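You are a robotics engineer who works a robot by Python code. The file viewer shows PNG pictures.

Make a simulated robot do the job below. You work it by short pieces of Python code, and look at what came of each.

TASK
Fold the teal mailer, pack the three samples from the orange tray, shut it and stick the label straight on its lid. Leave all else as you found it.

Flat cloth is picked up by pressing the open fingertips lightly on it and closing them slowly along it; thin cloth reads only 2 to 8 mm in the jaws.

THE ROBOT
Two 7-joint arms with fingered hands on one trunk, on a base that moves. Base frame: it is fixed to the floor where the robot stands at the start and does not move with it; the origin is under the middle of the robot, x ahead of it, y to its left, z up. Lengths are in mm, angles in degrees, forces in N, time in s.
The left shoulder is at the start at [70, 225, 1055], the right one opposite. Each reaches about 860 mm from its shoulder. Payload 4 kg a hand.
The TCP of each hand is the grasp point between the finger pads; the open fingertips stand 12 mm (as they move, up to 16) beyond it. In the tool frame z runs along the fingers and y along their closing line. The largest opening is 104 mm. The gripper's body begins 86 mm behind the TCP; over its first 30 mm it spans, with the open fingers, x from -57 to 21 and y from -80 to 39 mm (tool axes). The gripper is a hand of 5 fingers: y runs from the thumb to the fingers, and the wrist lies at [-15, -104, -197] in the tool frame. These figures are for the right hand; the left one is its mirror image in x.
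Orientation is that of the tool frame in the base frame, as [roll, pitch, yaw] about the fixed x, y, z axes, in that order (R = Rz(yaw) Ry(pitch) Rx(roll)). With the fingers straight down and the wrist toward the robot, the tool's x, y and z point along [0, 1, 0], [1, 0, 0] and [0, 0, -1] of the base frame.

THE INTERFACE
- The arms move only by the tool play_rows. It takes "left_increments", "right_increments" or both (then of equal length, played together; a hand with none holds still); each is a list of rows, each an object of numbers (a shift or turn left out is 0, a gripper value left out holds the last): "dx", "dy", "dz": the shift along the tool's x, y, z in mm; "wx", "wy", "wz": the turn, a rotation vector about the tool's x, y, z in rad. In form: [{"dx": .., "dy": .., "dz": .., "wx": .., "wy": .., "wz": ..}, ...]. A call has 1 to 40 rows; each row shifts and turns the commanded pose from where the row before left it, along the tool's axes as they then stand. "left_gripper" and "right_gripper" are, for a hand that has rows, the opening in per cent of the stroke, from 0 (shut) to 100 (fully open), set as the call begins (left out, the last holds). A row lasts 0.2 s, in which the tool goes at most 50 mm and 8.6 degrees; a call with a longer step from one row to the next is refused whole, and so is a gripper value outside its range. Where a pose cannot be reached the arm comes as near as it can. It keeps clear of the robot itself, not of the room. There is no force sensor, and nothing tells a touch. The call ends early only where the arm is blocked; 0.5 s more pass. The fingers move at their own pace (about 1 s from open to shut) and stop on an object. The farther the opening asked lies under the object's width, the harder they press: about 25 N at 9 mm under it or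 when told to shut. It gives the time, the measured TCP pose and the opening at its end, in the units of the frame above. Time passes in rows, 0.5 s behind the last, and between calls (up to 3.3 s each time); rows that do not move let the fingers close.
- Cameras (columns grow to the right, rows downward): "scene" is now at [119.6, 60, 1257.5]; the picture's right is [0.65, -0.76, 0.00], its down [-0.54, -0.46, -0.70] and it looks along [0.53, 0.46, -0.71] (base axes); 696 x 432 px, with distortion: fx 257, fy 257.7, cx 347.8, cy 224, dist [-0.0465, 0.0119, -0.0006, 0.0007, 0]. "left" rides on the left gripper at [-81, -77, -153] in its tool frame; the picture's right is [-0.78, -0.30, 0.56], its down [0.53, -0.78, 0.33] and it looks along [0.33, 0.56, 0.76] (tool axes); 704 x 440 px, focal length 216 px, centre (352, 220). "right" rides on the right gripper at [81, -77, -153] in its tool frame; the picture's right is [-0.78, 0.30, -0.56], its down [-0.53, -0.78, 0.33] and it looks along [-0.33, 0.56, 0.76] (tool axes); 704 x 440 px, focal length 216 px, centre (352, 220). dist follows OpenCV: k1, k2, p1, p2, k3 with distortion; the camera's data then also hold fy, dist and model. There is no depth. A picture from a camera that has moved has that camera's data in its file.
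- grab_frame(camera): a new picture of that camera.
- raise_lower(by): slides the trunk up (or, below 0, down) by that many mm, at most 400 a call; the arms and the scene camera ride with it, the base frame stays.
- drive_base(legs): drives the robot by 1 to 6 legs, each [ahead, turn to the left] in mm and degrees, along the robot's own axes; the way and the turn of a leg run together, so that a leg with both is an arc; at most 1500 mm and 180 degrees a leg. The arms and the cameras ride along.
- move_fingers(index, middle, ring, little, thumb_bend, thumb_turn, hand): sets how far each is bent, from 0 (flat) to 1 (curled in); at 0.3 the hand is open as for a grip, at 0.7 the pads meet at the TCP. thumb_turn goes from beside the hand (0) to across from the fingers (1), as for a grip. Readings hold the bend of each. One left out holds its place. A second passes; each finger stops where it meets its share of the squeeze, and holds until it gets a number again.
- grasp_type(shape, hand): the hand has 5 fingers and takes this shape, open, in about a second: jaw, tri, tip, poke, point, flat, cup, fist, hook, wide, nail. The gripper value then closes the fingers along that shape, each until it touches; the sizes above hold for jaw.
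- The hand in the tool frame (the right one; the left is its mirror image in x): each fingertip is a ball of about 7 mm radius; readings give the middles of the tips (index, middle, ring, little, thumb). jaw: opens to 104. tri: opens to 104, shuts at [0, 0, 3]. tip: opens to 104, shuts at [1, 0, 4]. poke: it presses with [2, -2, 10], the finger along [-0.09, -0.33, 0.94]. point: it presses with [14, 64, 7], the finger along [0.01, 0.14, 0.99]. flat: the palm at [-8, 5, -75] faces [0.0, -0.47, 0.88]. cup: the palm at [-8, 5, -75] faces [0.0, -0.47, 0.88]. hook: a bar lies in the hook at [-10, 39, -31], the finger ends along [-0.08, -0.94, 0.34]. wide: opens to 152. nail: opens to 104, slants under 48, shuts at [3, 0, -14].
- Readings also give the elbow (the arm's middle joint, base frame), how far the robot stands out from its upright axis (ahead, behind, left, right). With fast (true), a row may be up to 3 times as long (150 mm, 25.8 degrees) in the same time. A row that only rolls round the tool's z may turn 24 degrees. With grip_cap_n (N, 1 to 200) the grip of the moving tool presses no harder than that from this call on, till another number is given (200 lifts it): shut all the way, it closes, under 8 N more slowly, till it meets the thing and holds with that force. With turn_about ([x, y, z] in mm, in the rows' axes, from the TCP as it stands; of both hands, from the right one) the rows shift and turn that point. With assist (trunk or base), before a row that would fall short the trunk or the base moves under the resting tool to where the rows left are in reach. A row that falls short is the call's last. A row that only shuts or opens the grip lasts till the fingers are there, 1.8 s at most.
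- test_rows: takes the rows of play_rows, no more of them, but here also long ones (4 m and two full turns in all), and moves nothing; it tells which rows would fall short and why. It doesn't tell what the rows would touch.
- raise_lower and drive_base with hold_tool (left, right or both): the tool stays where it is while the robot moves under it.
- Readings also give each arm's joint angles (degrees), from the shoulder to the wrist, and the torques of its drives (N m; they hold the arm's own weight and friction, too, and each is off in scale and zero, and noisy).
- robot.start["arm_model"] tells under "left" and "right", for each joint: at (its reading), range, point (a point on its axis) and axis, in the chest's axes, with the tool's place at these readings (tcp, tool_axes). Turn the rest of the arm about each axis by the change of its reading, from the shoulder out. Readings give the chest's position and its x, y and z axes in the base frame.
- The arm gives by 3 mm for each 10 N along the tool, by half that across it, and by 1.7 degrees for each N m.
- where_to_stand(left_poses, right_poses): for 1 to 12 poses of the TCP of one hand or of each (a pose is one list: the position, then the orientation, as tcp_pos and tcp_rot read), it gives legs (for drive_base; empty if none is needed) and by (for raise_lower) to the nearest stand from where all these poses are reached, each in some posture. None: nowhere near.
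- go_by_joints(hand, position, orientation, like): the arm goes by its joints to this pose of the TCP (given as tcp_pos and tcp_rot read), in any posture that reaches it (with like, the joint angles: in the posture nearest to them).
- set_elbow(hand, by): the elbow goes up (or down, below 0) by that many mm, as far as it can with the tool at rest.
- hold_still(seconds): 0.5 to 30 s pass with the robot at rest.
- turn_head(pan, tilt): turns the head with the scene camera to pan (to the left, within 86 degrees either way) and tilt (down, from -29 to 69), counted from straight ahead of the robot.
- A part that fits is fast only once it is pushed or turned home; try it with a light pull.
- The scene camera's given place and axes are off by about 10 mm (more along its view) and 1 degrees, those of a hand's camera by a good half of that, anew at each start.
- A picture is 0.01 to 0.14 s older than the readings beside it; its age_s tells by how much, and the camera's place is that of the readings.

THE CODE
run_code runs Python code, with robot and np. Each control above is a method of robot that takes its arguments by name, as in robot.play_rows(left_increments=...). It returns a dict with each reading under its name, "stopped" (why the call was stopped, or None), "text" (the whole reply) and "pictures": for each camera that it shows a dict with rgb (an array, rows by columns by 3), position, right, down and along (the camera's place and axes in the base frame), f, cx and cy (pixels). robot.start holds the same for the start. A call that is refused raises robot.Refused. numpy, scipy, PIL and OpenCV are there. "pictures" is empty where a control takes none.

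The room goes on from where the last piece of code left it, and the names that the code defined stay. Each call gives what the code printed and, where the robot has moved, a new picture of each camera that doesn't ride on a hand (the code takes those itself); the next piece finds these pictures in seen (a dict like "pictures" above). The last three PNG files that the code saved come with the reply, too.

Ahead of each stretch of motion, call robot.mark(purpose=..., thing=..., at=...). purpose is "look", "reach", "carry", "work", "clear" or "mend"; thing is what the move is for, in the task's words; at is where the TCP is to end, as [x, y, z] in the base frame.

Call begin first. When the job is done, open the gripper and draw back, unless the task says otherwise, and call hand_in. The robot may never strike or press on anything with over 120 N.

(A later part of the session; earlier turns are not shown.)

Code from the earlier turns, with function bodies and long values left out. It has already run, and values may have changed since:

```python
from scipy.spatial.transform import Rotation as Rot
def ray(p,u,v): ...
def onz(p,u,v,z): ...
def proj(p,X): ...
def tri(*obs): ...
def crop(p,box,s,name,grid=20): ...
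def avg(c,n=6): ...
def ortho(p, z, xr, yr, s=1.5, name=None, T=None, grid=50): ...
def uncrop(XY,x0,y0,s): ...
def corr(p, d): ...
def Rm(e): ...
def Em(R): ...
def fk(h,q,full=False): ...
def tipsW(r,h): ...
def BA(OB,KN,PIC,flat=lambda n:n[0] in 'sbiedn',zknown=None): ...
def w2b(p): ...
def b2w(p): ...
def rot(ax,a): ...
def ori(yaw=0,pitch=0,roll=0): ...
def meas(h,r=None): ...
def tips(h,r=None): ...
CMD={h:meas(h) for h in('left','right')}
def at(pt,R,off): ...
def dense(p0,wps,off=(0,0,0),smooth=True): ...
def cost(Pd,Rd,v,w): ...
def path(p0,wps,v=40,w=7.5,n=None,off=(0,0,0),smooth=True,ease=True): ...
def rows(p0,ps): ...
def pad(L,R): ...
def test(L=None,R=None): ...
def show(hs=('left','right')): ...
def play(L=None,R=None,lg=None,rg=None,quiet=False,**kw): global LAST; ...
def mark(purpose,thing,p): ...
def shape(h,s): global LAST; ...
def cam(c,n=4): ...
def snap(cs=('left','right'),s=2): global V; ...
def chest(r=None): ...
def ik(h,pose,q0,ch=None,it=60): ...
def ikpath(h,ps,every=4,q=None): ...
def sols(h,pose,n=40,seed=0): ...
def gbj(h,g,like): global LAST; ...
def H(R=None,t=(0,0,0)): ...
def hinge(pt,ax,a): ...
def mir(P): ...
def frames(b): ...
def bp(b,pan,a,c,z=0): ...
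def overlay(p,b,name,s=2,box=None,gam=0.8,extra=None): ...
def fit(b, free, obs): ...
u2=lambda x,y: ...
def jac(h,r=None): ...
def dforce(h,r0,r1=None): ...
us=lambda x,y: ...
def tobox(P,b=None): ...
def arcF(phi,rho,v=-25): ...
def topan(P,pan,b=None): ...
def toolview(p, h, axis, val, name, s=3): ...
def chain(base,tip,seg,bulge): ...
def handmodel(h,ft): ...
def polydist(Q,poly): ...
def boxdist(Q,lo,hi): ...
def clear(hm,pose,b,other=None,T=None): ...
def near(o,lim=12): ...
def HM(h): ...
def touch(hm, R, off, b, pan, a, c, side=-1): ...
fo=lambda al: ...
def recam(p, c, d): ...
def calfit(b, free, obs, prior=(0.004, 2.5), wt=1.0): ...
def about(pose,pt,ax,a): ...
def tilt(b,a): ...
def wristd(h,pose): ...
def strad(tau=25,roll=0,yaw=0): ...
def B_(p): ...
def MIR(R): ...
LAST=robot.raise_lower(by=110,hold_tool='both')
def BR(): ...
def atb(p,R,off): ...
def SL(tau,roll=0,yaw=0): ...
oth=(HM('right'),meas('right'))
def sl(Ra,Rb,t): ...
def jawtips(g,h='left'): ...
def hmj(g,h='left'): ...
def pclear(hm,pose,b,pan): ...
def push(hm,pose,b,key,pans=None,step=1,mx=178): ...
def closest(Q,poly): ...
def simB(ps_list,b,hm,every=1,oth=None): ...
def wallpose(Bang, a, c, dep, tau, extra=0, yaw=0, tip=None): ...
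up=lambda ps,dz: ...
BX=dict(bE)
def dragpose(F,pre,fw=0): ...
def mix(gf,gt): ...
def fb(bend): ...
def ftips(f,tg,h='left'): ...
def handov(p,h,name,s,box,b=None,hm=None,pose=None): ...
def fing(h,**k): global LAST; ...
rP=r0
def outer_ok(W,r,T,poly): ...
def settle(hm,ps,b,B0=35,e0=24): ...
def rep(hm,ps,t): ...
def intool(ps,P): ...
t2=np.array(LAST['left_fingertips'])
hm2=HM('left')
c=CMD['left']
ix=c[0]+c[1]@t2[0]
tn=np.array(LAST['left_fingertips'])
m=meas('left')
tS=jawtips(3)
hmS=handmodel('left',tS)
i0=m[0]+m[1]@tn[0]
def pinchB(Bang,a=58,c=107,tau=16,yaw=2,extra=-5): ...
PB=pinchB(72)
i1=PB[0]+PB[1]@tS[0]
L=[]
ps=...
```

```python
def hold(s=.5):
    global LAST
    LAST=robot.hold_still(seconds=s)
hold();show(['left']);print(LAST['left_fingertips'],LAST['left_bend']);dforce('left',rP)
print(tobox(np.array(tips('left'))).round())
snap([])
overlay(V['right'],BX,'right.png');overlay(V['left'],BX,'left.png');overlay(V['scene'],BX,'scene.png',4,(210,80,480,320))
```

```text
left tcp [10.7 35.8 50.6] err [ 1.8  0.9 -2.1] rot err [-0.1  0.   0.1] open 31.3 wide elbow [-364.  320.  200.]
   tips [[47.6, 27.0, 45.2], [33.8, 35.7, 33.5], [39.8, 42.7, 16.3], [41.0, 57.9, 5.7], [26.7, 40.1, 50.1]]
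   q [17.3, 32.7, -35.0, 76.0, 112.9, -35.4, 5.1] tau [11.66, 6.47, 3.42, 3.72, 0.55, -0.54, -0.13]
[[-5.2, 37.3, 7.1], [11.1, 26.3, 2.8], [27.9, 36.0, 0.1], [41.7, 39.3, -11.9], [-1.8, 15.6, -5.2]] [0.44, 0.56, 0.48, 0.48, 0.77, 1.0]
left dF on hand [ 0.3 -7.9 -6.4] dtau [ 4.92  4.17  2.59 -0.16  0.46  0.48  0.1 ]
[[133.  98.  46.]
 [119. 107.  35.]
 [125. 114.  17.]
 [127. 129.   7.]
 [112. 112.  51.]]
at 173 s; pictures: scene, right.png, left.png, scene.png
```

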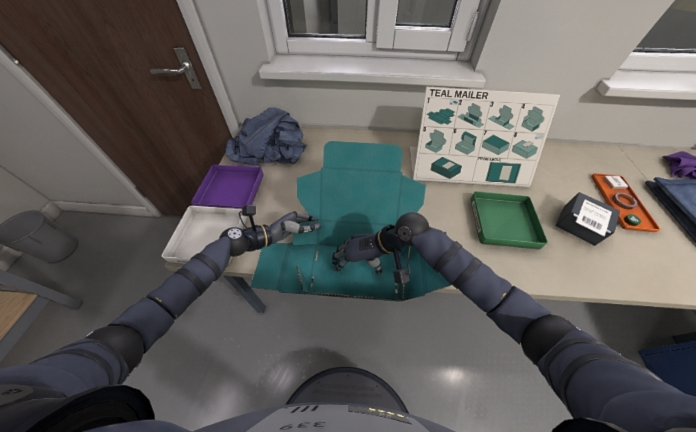

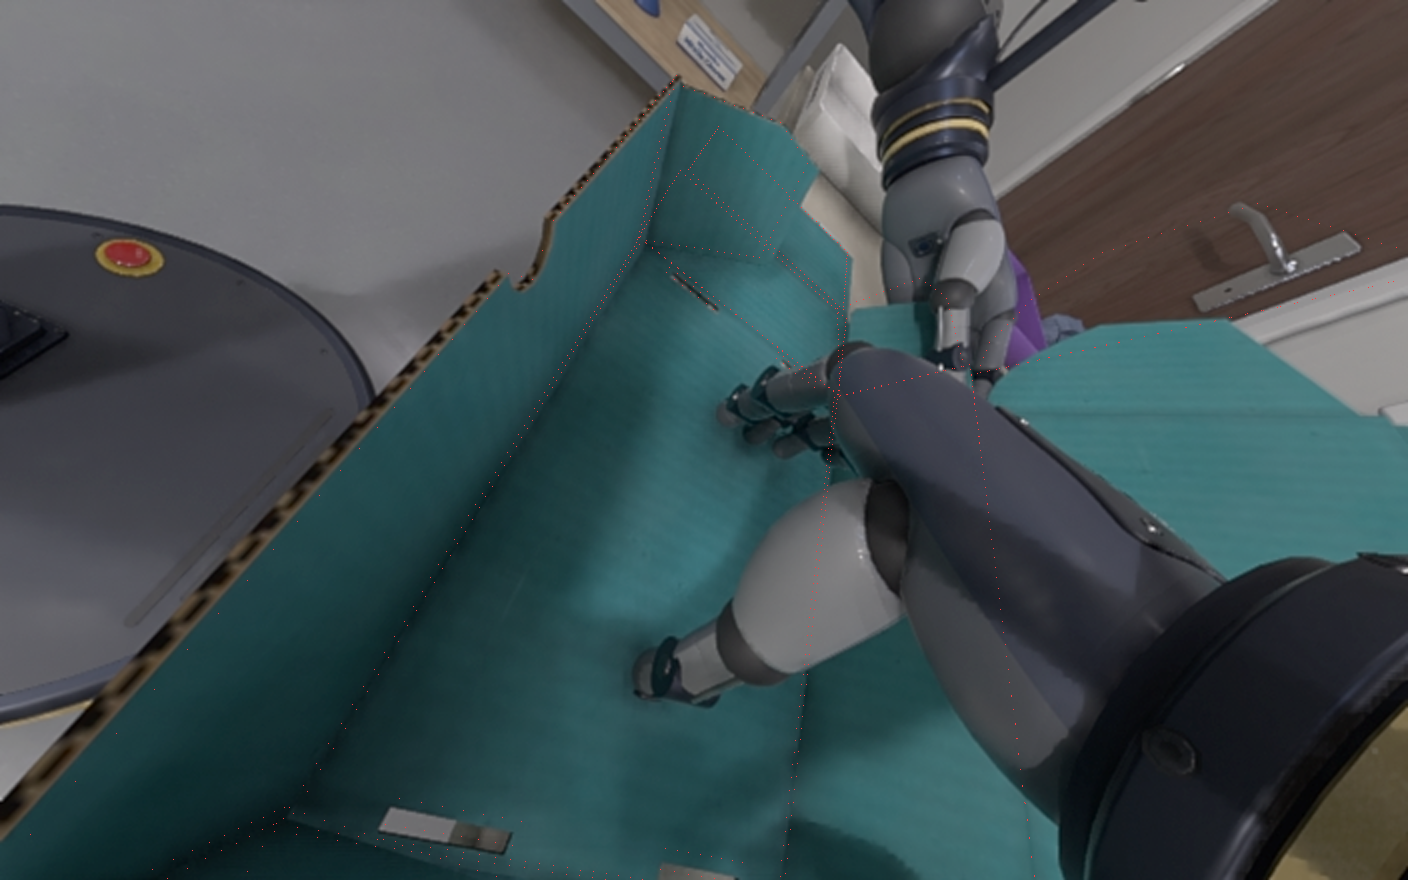

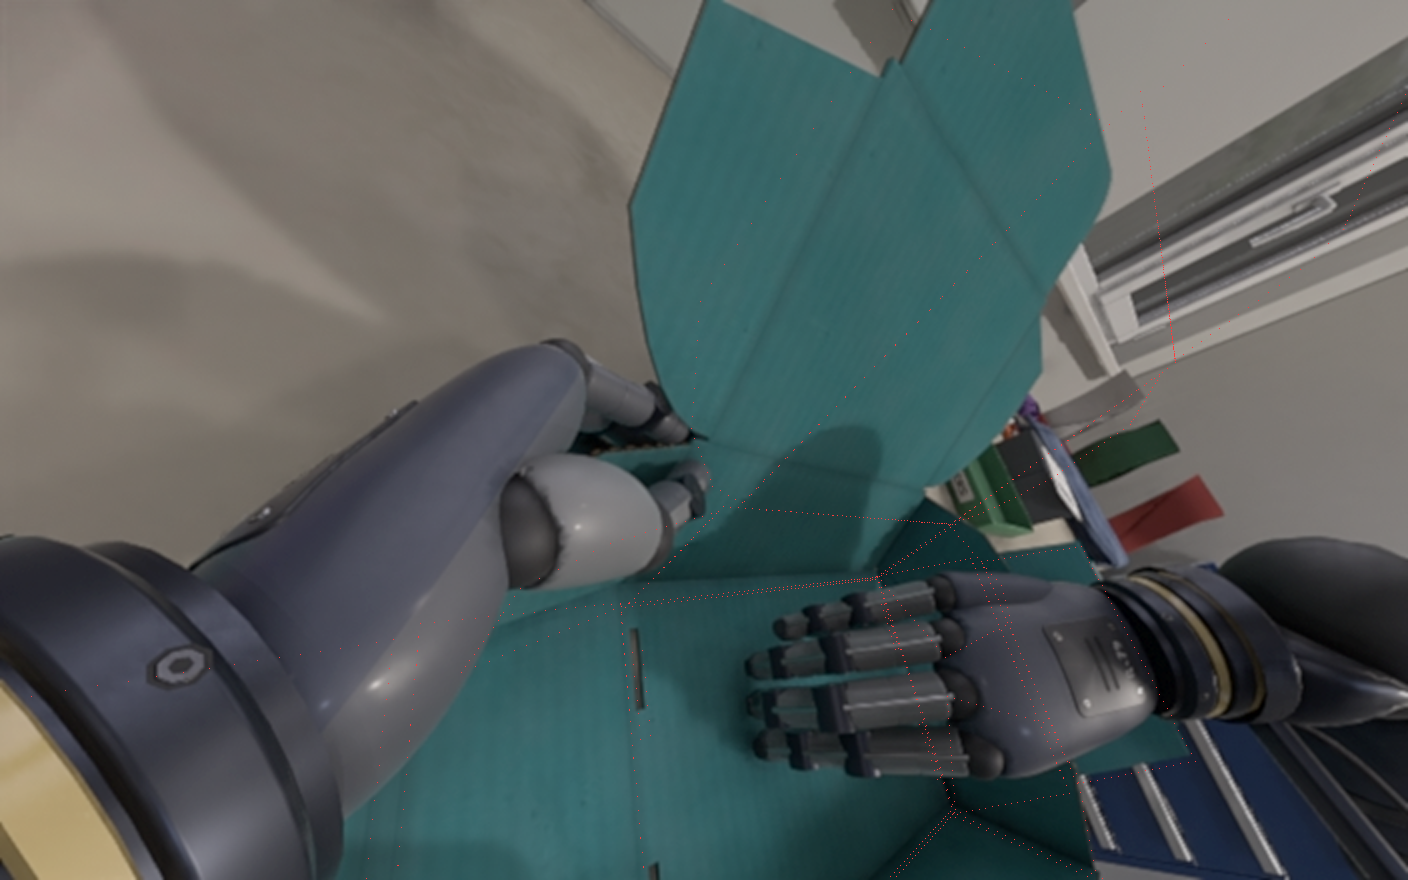

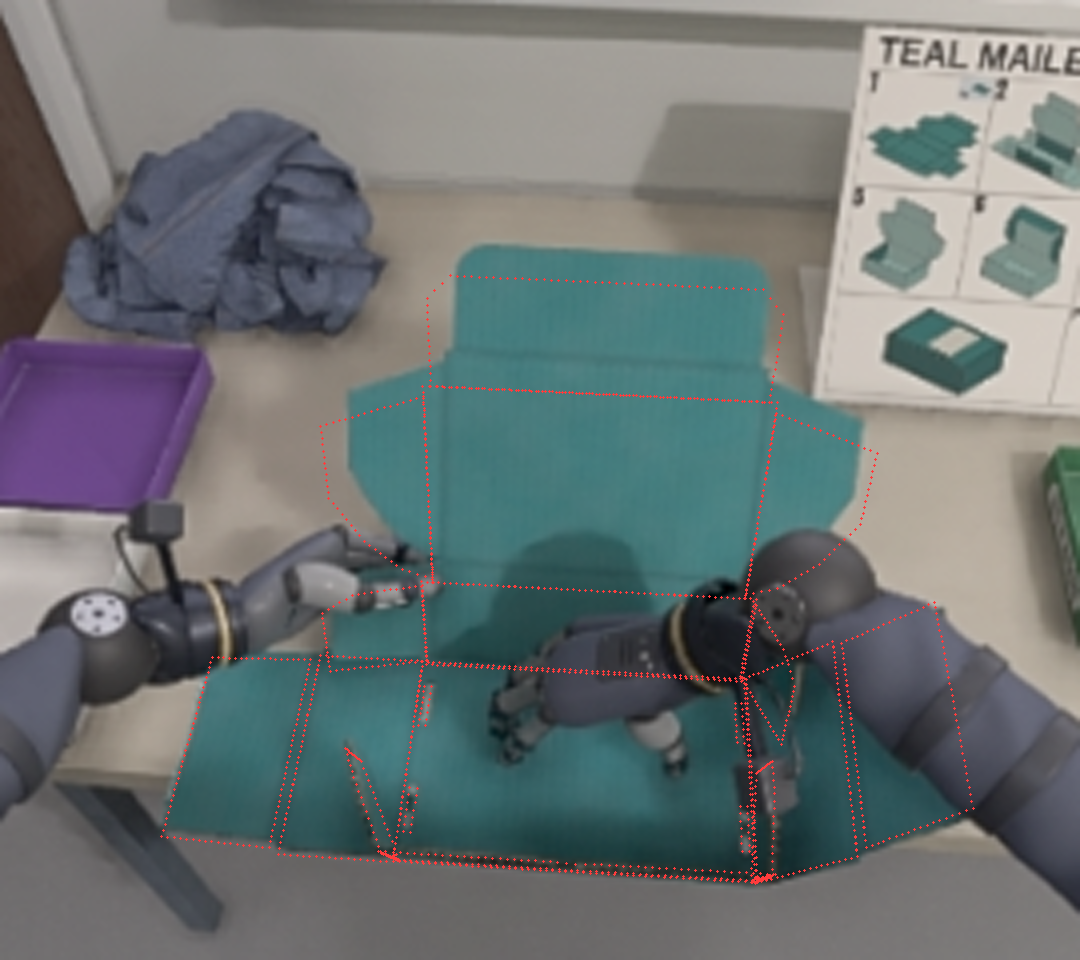

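```python
obs=[(V['right'],'dL',271,176,u2(1229,320)),(V['right'],'dL',218,176,u2(1096,325)),(V['scene'],'dL',271,176,uncrop((349,392),210,80,4)),(V['scene'],'dR',271,-176,uncrop((863,420),210,80,4)),(V['left'],'dL',218,176,u2(631,207))]
b=fit(BX,['B'],obs);B0=b['B']
HB=B_((76.5,0,-1.5));AV=BR()[:,1]
LP0=CMD['left']
def leftB(Bang): return about(LP0,HB,AV,-(Bang-B0))
hmc=HM('left');print([near(clear(hmc,leftB(x),dict(BX,B=x,eBL=10),oth),12) for x in(74,88)])
L=path(LP0,[leftB(B0+(74-B0)*k/3) for k in(1,2,3)],v=20,w=6)
test(L+[leftB(81),leftB(88)])
mark('work','back wall of the teal mailer',L[-1][0])
play(L);print(LAST['left_fingertips'],LAST['left_bend']);dforce('left',rP)
print(tobox(np.array(tips('left'))).round())
snap([]);BX.update(B=74,eBL=10)
overlay(V['right'],BX,'right.png');overlay(V['left'],BX,'left.png');overlay(V['scene'],BX,'scene.png',4,(210,80,480,320))
```

```text
{'B': 52.7} res [10.8  4.2  1.7  2.2 14.4]
[{'B': (-2.9, 'thumbT'), 'lid': (2.0, 'index2'), 'eBL': (-0.4, 'thumbT'), 'dL': (-1.0, 'index2')}, {'B': (-2.9, 'thumbT'), 'lid': (2.0, 'index2'), 'eBL': (-0.4, 'thumbT'), 'dL': (-1.0, 'index2')}]
7 rows: every row is in reach
left fingertips at the last pose, as now bent (base frame): [[575.0, 401.0, 853.0], [570.0, 408.0, 837.0], [581.0, 419.0, 826.0], [585.0, 437.0, 818.0], [555.0, 409.0, 847.0]]
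t 177.0 rows 5 chest z 1254.4
left tcp [-11.3  35.5  53. ] err [ 1.   1.1 -2.4] rot err [0.3 0.2 0.3] open 31.5 wide elbow [-408.  278.  168.]
   tips [[21.7, 26.9, 59.8], [16.4, 35.7, 45.4], [28.2, 43.0, 31.6], [33.0, 58.4, 22.3], [5.7, 40.5, 59.6]]
   q [6.3, 24.4, -19.6, 77.1, 119.6, -39.9, -28.2] tau [12.65, 5.16, 3.01, 5.44, 1.46, -1.05, 0.07]
right tcp [-78.4 -81.7   6.2] err [ 4.5  1.3 13.2] rot err [ 1.6 -0.8 -0.6] open 91.3 jaw elbow [-290. -415.  201.]
   tips [[-82.7, -25.5, 4.8], [-66.2, -25.2, 3.7], [-48.5, -25.6, 7.9], [-34.9, -28.0, 26.6], [-79.7, -138.7, 3.3]]
   q [29.3, 22.9, -51.8, 90.3, 62.9, -63.4, -46.7] tau [1.36, 4.52, -2.37, -2.24, -1.47, -1.25, -0.36]
[[-4.3, 33.7, 7.3], [11.1, 26.3, 2.8], [27.9, 36.0, 0.1], [41.7, 39.3, -11.9], [-2.5, 17.7, -6.1]] [0.47, 0.56, 0.48, 0.48, 0.78, 1.0]
left dF on hand [ 0.1 -5.6 -8.8] dtau [ 5.91  2.86  2.18  1.56  1.37 -0.03  0.3 ]
[[107.  99.  61.]
 [102. 108.  46.]
 [114. 115.  33.]
 [119. 130.  23.]
 [ 91. 113.  61.]]
at 180 s; pictures: scene, right.png, left.png, scene.png
```

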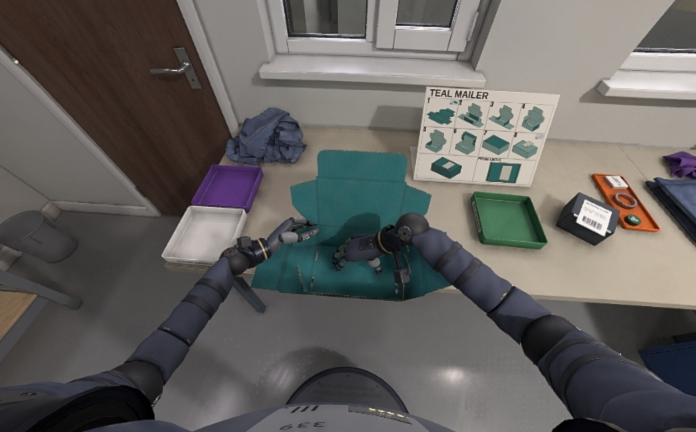

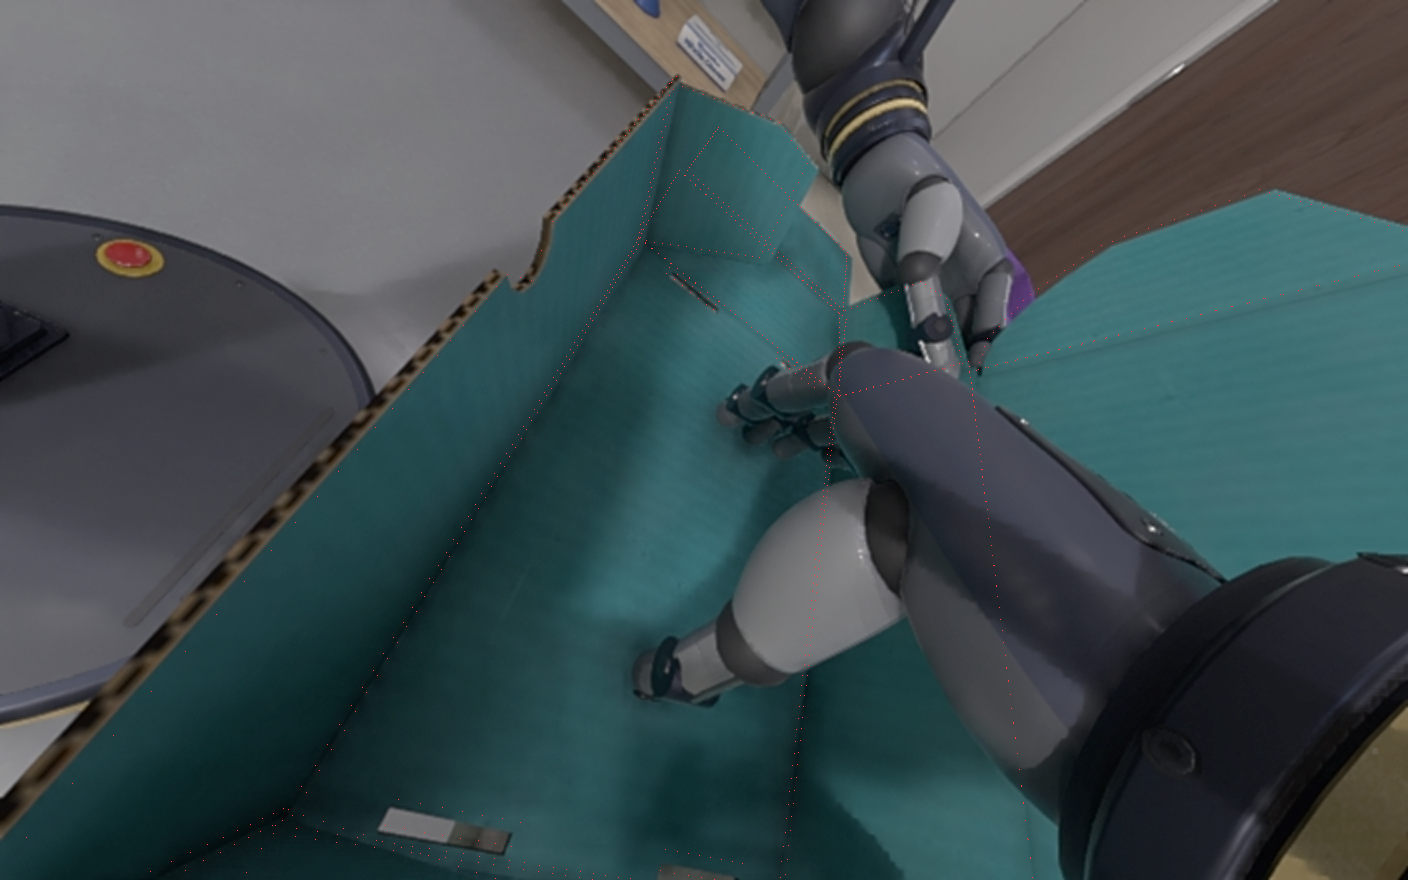

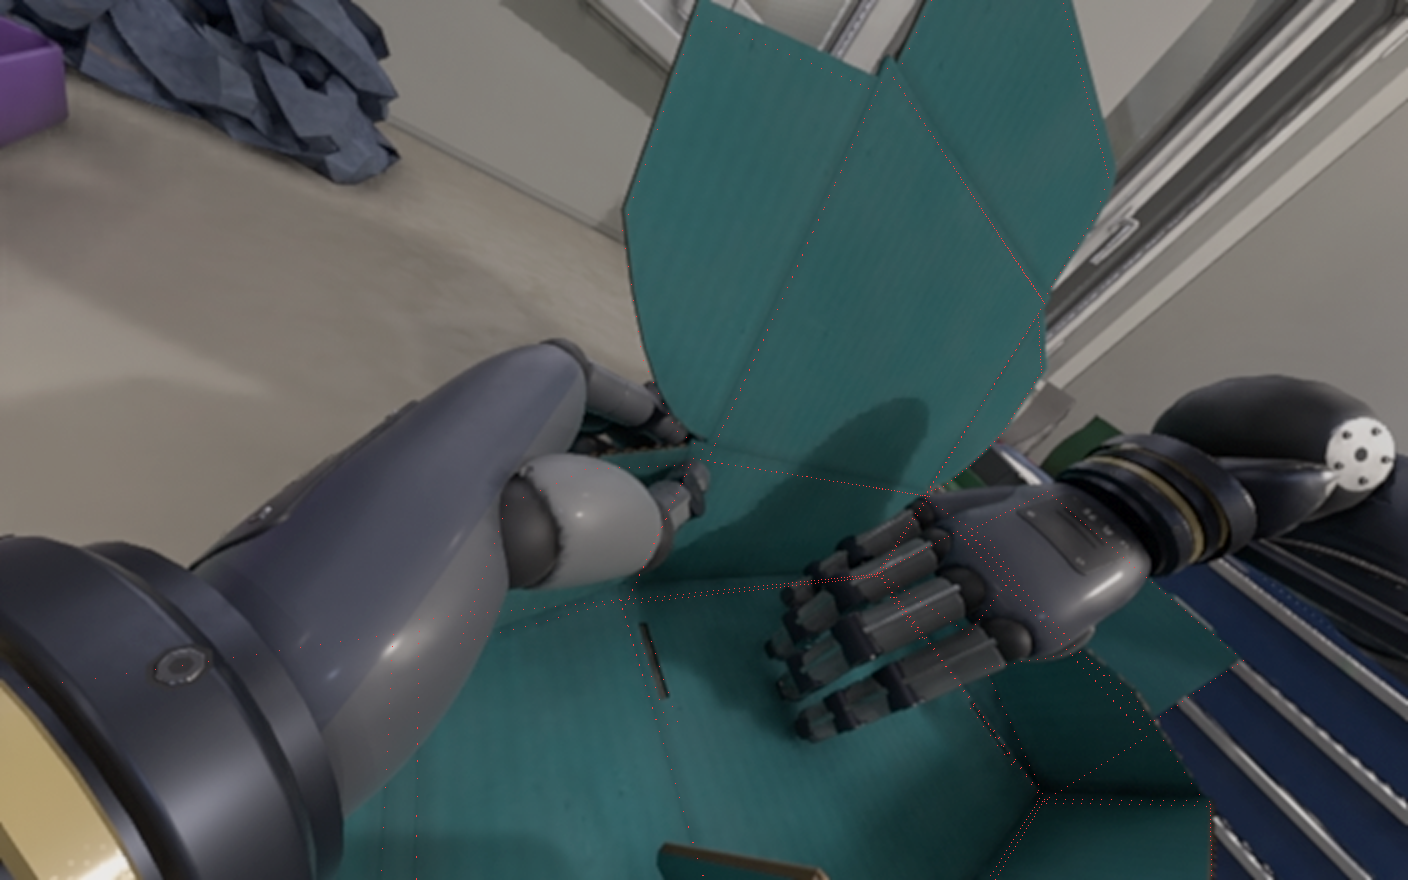

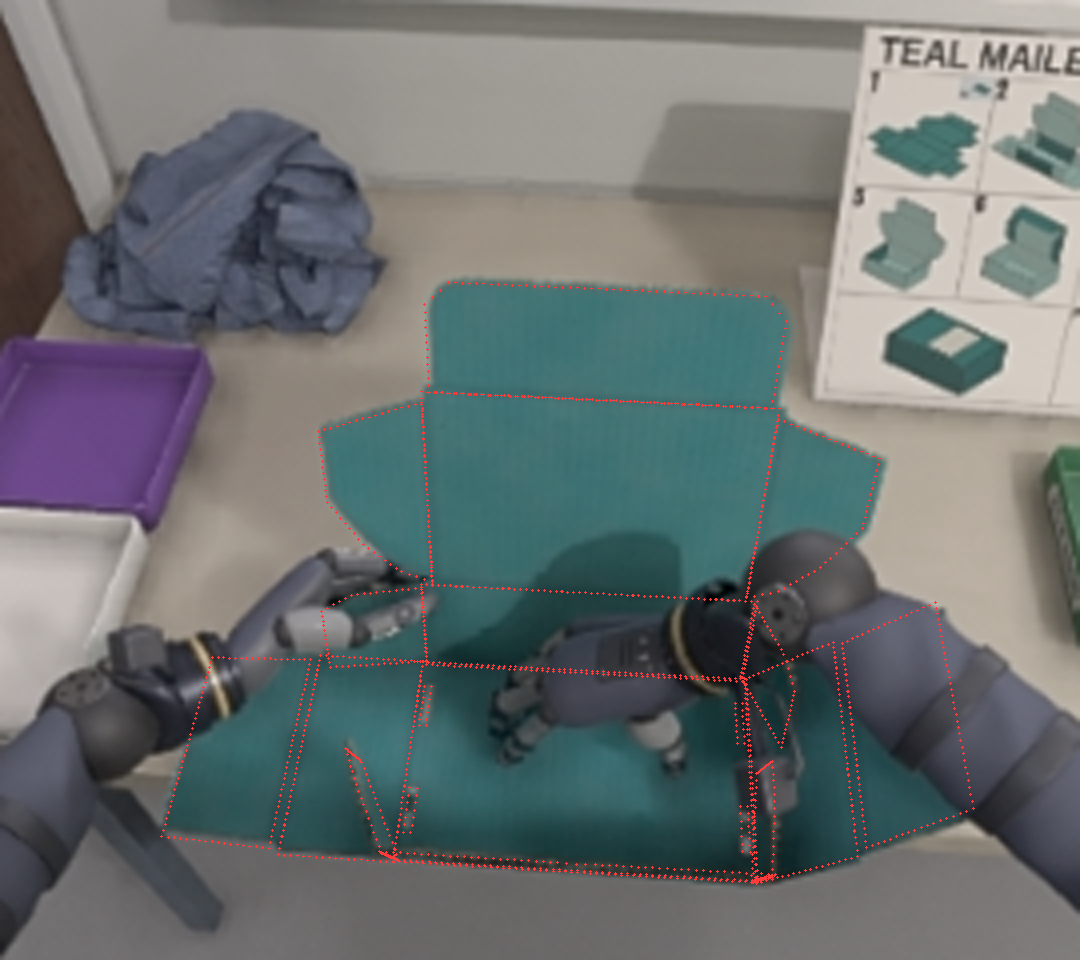

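```python
print(tobox(np.array(tips('right'))).round())
tR=jawtips(50,'right');hmR=handmodel('right',tR);RY=BR()@ori(90)
def rp(p,R=None,k=1,t=None): return at(B_(p),RY if R is None else R,(tR if t is None else t)[k])
BX['oR']=45
c=CMD['right'];m=meas('right')
A1=(c[0]+[0,-4,45],RY);A2=rp((0,-50,128));A3=rp((0,-190,143));A4=rp((0,-252,128));A5=rp((0,-252,104))
def arc(o,rad=143,off=15):
    a=np.radians(o);return rp((0,-120-rad*np.cos(a)-off*np.sin(a),-1.5+rad*np.sin(a)-off*np.cos(a)))
Rr=path(c,[A1,A2,A3,A4,A5],v=45,ease=False)
othL=(HM('left'),meas('left'))
for ps in Rr: print(tobox(ps[0]+ps[1]@tR[1]).round(),near(clear(hmR,ps,BX,othL),12))
bb=dict(BX)
Rp2=path(A5,[arc(55),arc(70),arc(85)],v=22,ease=False)
for ps in Rp2:
    bb,h=push(hmR,ps,bb,'oR',['iR','oR']);print(tobox(ps[0]+ps[1]@tR[1]).round(),bb['oR'],h,near(clear(hmR,ps,bb,othL),12))
test(None,Rr+Rp2)
```

```text
[[  1.  49.   6.]
 [ 18.  48.   5.]
 [ 36.  48.   9.]
 [ 49.  45.  28.]
 [  2. -65.   4.]]
[11. 20. 34.] {}
[ 8.  5. 75.] {}
[  3. -22. 110.] {}
[ -0. -60. 130.] {}
[  -0. -103.  137.] {}
[  -0. -147.  142.] {}
[   0. -191.  143.] {}
[   0. -235.  137.] {}
[   0. -252.  104.] {'iR': (3.4, 'middle2')}
[   0. -233.  105.] 54 ('iR', 'middle2', array([   0., -284.,   -7.])) {'iR': (0.2, 'middle2')}
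[   0. -214.  107.] 64 ('iR', 'middle2', array([   0., -283.,  -10.])) {'iR': (2.1, 'middle1')}
[   0. -198.  116.] 69 ('iR', 'middle2', array([   0., -280.,   -9.])) {'iR': (0.2, 'middle2')}
[   0. -183.  128.] 74 ('iR', 'middle2', array([   0., -281.,   -9.])) {'iR': (0.5, 'middle2')}
[   0. -166.  135.] 80 ('iR', 'middle2', array([   0., -279.,   -9.])) {'iR': (0.5, 'middle2')}
[   0. -147.  140.] 87 ('iR', 'middle2', array([   0., -281.,  -10.])) {'iR': (2.3, 'middle2')}
15 rows: every row is in reach
right fingertips at the last pose, as now bent (base frame): [[543.0, 154.0, 926.0], [559.0, 159.0, 925.0], [575.0, 165.0, 929.0], [590.0, 168.0, 947.0], [584.0, 48.0, 927.0]]
at 180 s; pictures: scene
```

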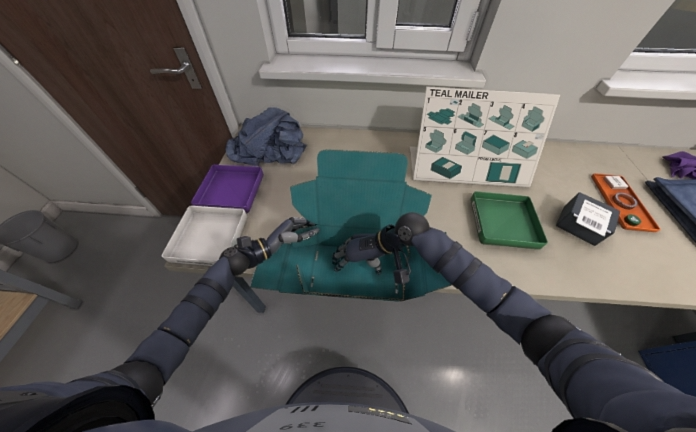

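```python
A3=rp((0,-185,143));A4=rp((0,-254,134));A5=rp((0,-260,104))
Rr=path(c,[A1,A2,A3,A4],v=45,ease=False)+path(A4,[A5],n=1)
mark('reach','right side wall of the teal mailer',A5[0])
play(None,Rr,rg=50,grip_cap_n=200);print(LAST['right_fingertips'],LAST['right_bend'],LAST['left_fingertips'])
snap([])
overlay(V['right'],BX,'right.png');overlay(V['left'],BX,'left.png');overlay(V['scene'],BX,'scene.png',4,(210,80,480,320))
```

```text
t 183.1 rows 10 chest z 1253.5
left tcp [-10.8  35.9  52.9] err [ 1.5  1.5 -2.5] rot err [0.3 0.2 0.2] open 29.2 wide elbow [-408.  278.  168.]
   tips [[25.1, 28.6, 60.7], [14.7, 36.5, 45.9], [25.9, 43.0, 30.3], [31.7, 58.7, 21.8], [5.9, 39.9, 60.3]]
   q [6.3, 24.5, -19.6, 77.2, 119.6, -39.9, -28.0] tau [10.09, 4.41, 2.8, 4.36, 0.58, -0.19, -0.31]
right tcp [ -87.7 -370.1  108.2] err [ 0.4 -2.6  1.2] rot err [ 0.  -0.1  0.1] open 52.1 jaw elbow [-361. -578.  311.]
   tips [[-95.4, -337.0, 104.4], [-76.8, -336.5, 104.6], [-59.9, -335.7, 108.4], [-45.0, -334.4, 120.9], [-87.5, -405.0, 105.2]]
   q [21.8, 59.2, -28.9, 98.8, 96.2, -77.6, -71.7] tau [9.07, 10.1, 6.62, 2.85, 0.68, 0.29, 0.11]
[[7.0, 33.3, 3.8], [-11.7, 33.4, 3.6], [-28.6, 33.8, -0.2], [-43.5, 34.7, -12.6], [0.6, -34.9, 3.0]] [0.5, 0.5, 0.5, 0.5, 0.5, 1.0] [[-4.5, 36.7, 5.8], [10.3, 24.2, 2.1], [28.5, 33.0, 0.6], [41.9, 37.4, -11.9], [-3.6, 17.5, -5.5]]
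at 183 s; pictures: scene, right.png, left.png, scene.png
```

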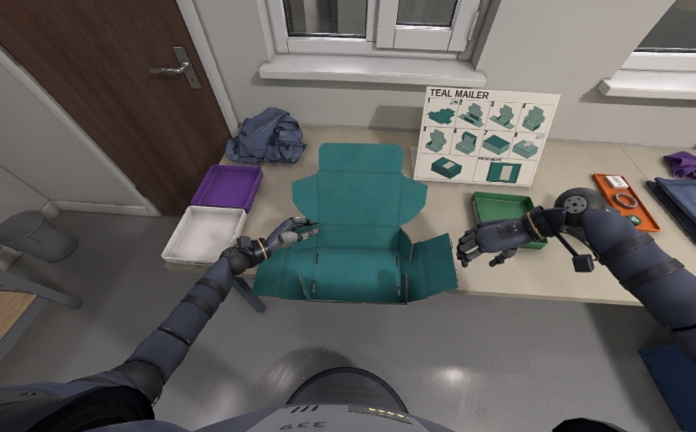

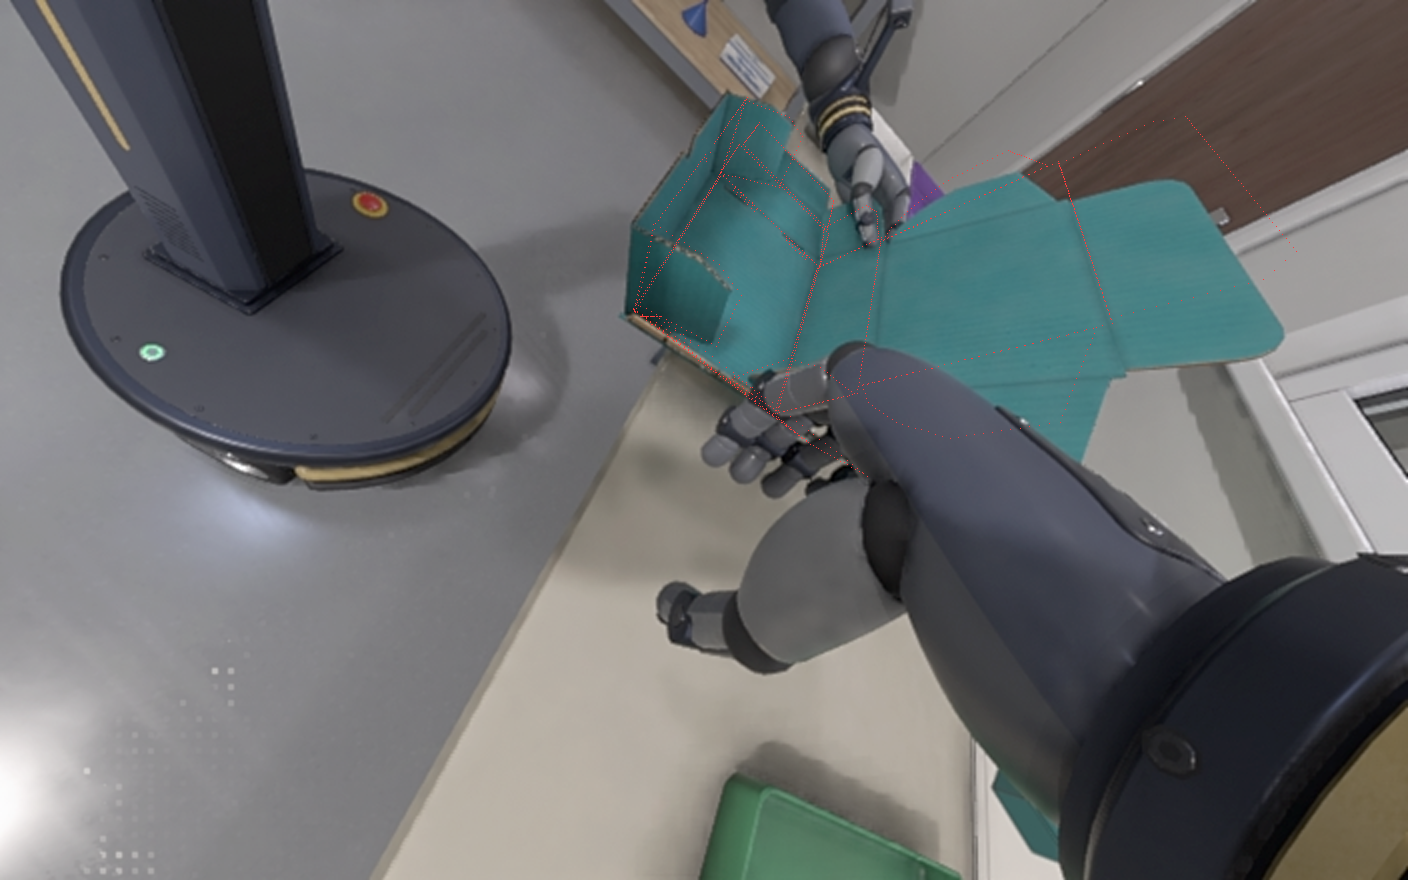

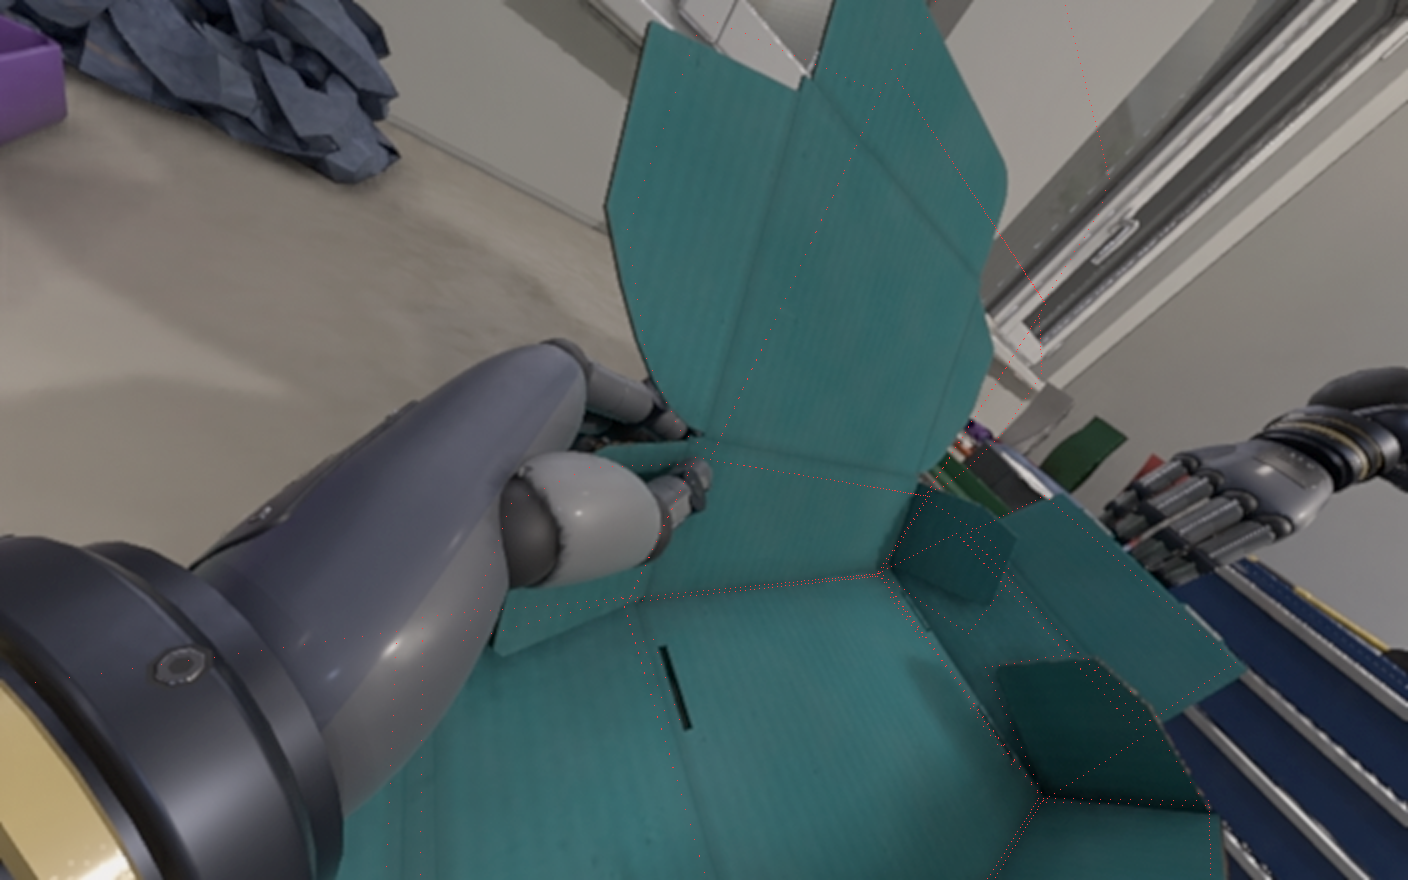

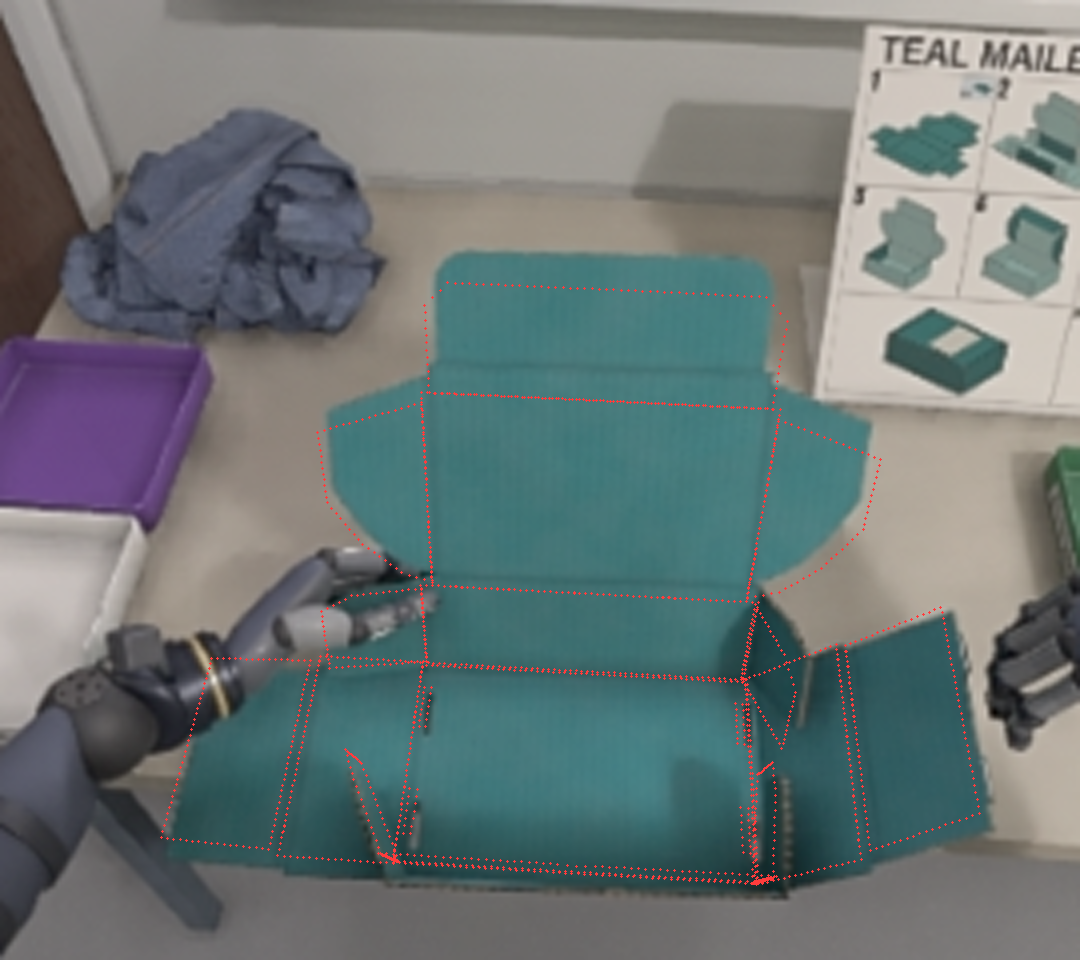

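```python
S=lambda x,y:uncrop((x,y),210,80,4)
obs=[(V['scene'],'dL',271,176,S(327,412)),(V['scene'],'dR',271,-176,S(871,423)),(V['scene'],'F',-152,-117,S(789,897)),(V['scene'],'iL',-70,278,S(168,858)),(V['scene'],'iR',70,-278,S(953,612)),(V['scene'],'iR',-70,-278,S(990,830)),(V['scene'],'eBR',134,-188,S(804,640)),(V['scene'],'eBR',80,-188,S(801,724)),(V['scene'],'eFR',-134,-188,S(784,775)),
(V['left'],'dL',218,176,u2(606,208)),(V['left'],'base',76.5,-120,u2(888,569)),(V['left'],'base',-76.5,-120,u2(1042,795)),(V['left'],'F',-152,-117,u2(1219,812)),(V['left'],'iR',-70,-278,u2(1245,673)),(V['left'],'iR',70,-278,u2(1056,494)),(V['left'],'eBR',134,-188,u2(1016,538)),(V['left'],'eFR',-80,-188,u2(991,668)),
(V['right'],'F',-152,-117,u2(633,226)),(V['right'],'F',-152,117,u2(727,92)),(V['right'],'eFR',-134,-188,u2(729,289)),(V['right'],'dL',271,176,u2(1022,174)),(V['right'],'lid',302,-109,u2(1126,376))]
b=fit(BX,['u','v','yaw','F','B','oR','eBR','eFR'],obs);BX=b
overlay(V['right'],BX,'right.png');overlay(V['left'],BX,'left.png');overlay(V['scene'],BX,'scene.png',4,(210,80,480,320))
print(topan(np.array(tips('left')),'B').round())
```

```text
{'u': -86.8, 'v': -80.1, 'yaw': 2.2, 'F': 68.9, 'B': 63.2, 'oR': 46.5, 'eBR': 67.8, 'eFR': 87.6} res [ 1.9  2.9  1.8  1.9  3.   4.8  6.9  2.5  0.9 16.   3.8  3.3  1.   8.1
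  4.4  7.2  3.7  3.7  3.5  2.3  8.   8.1]
[[151. 104.  -8.]
 [133. 113.  -6.]
 [124. 119. -23.]
 [119. 134. -33.]
 [142. 116.   8.]]
at 183 s; pictures: right.png, left.png, scene.png
```

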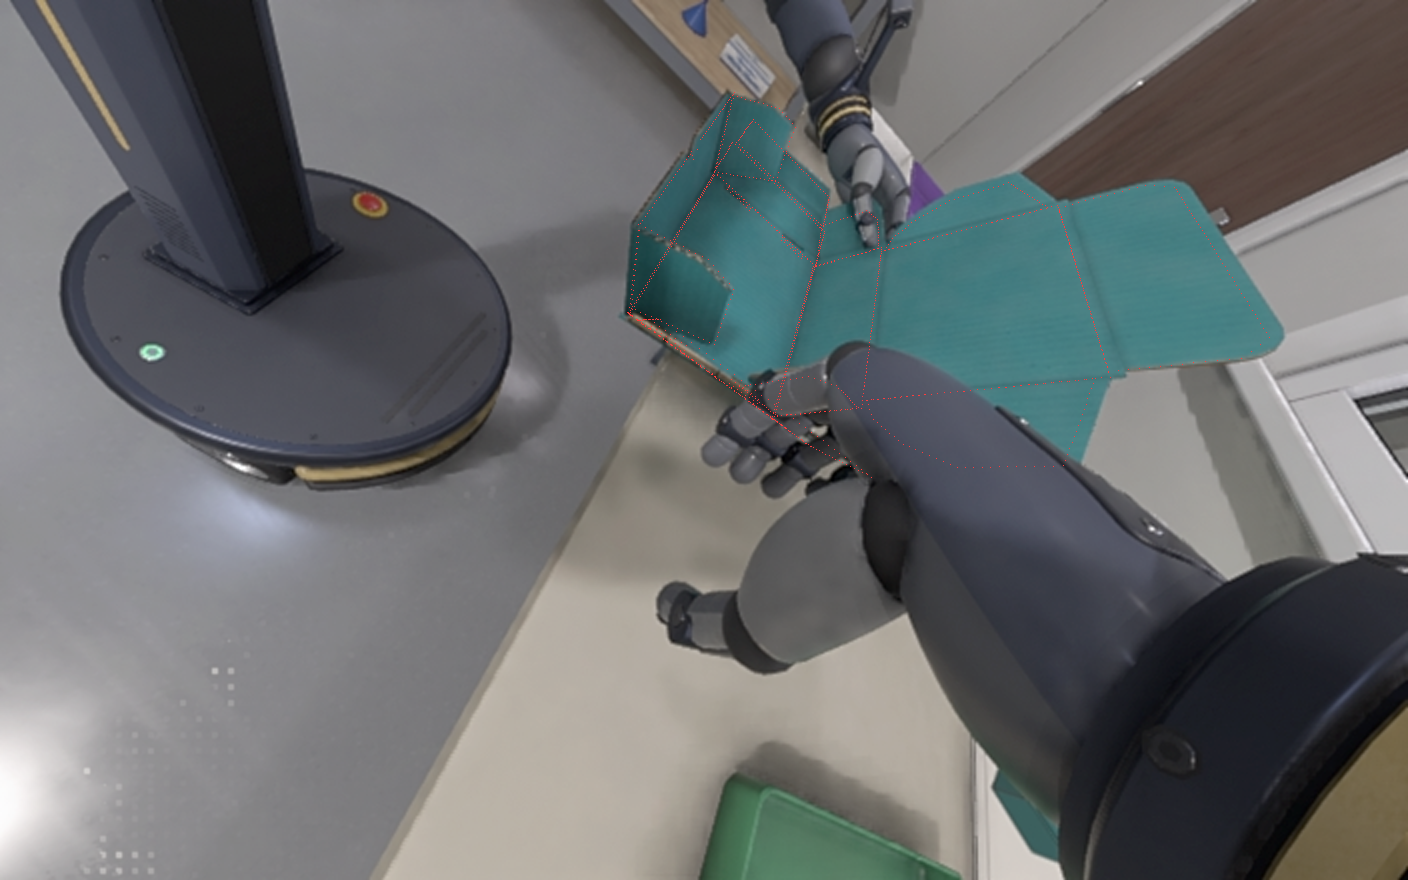

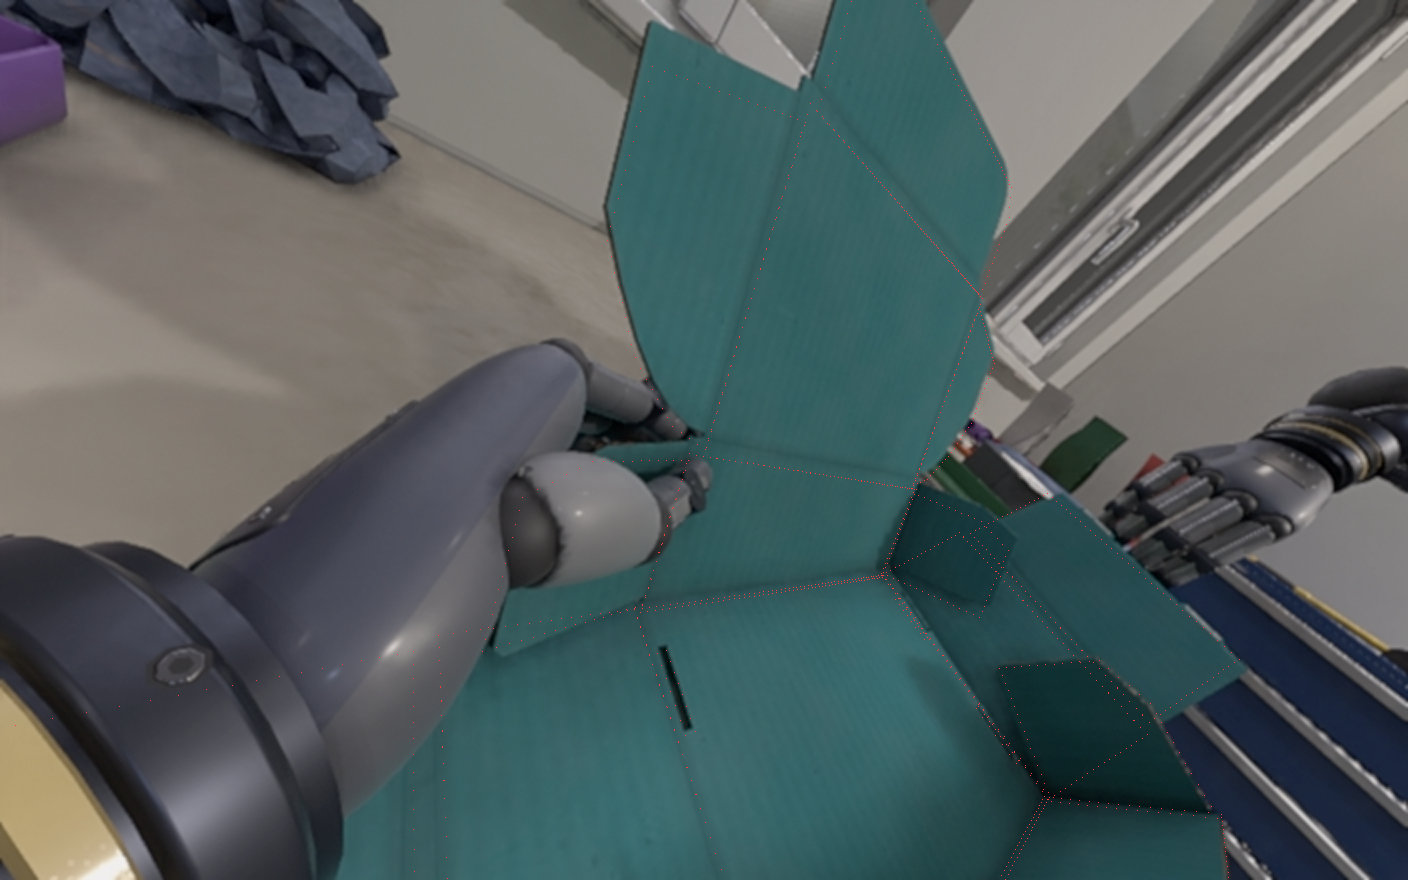

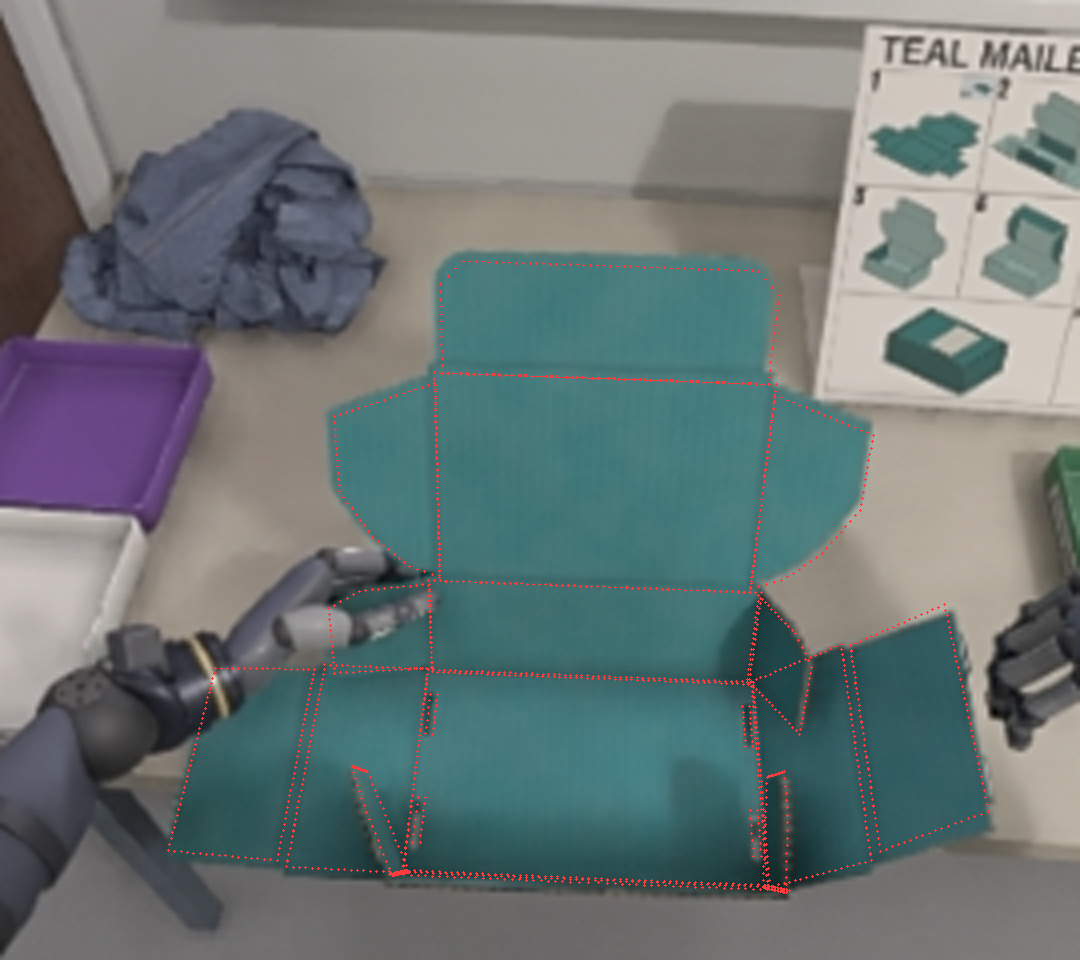

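```python
import time
b=fit(BX,['u','v','yaw','F','B','oR','eBR','eFR','pitch','roll','z'],obs)
print('corners z',[bp(b,'base',a,c).round(1) for a in(-76.5,76.5) for c in(-120,120)])
print(topan(np.array(tips('left')),'B',b).round())
```

```text
{'u': -88.2, 'v': -78.4, 'yaw': 3.1, 'F': 72.0, 'B': 56.3, 'oR': 45.7, 'eBR': 69.6, 'eFR': 86.9, 'pitch': 4.8, 'roll': 0.3, 'z': 2.8} res [1.8 1.3 0.8 0.7 1.4 0.9 3.5 1.  0.2 1.4 1.  1.  3.9 1.2 3.4 0.5 2.8 1.3
 0.8 0.7 2.5 0.4]
corners z [array([-157.8, -202.3,   -4.2]), array([-170.9,   37.3,   -3. ]), array([  -5.5, -194.1,    8.6]), array([-18.6,  45.5,   9.8])]
[[143. 101. -13.]
 [125. 109. -12.]
 [117. 115. -30.]
 [113. 130. -40.]
 [134. 113.   3.]]
at 183 s; pictures: none, as the robot has not moved
```

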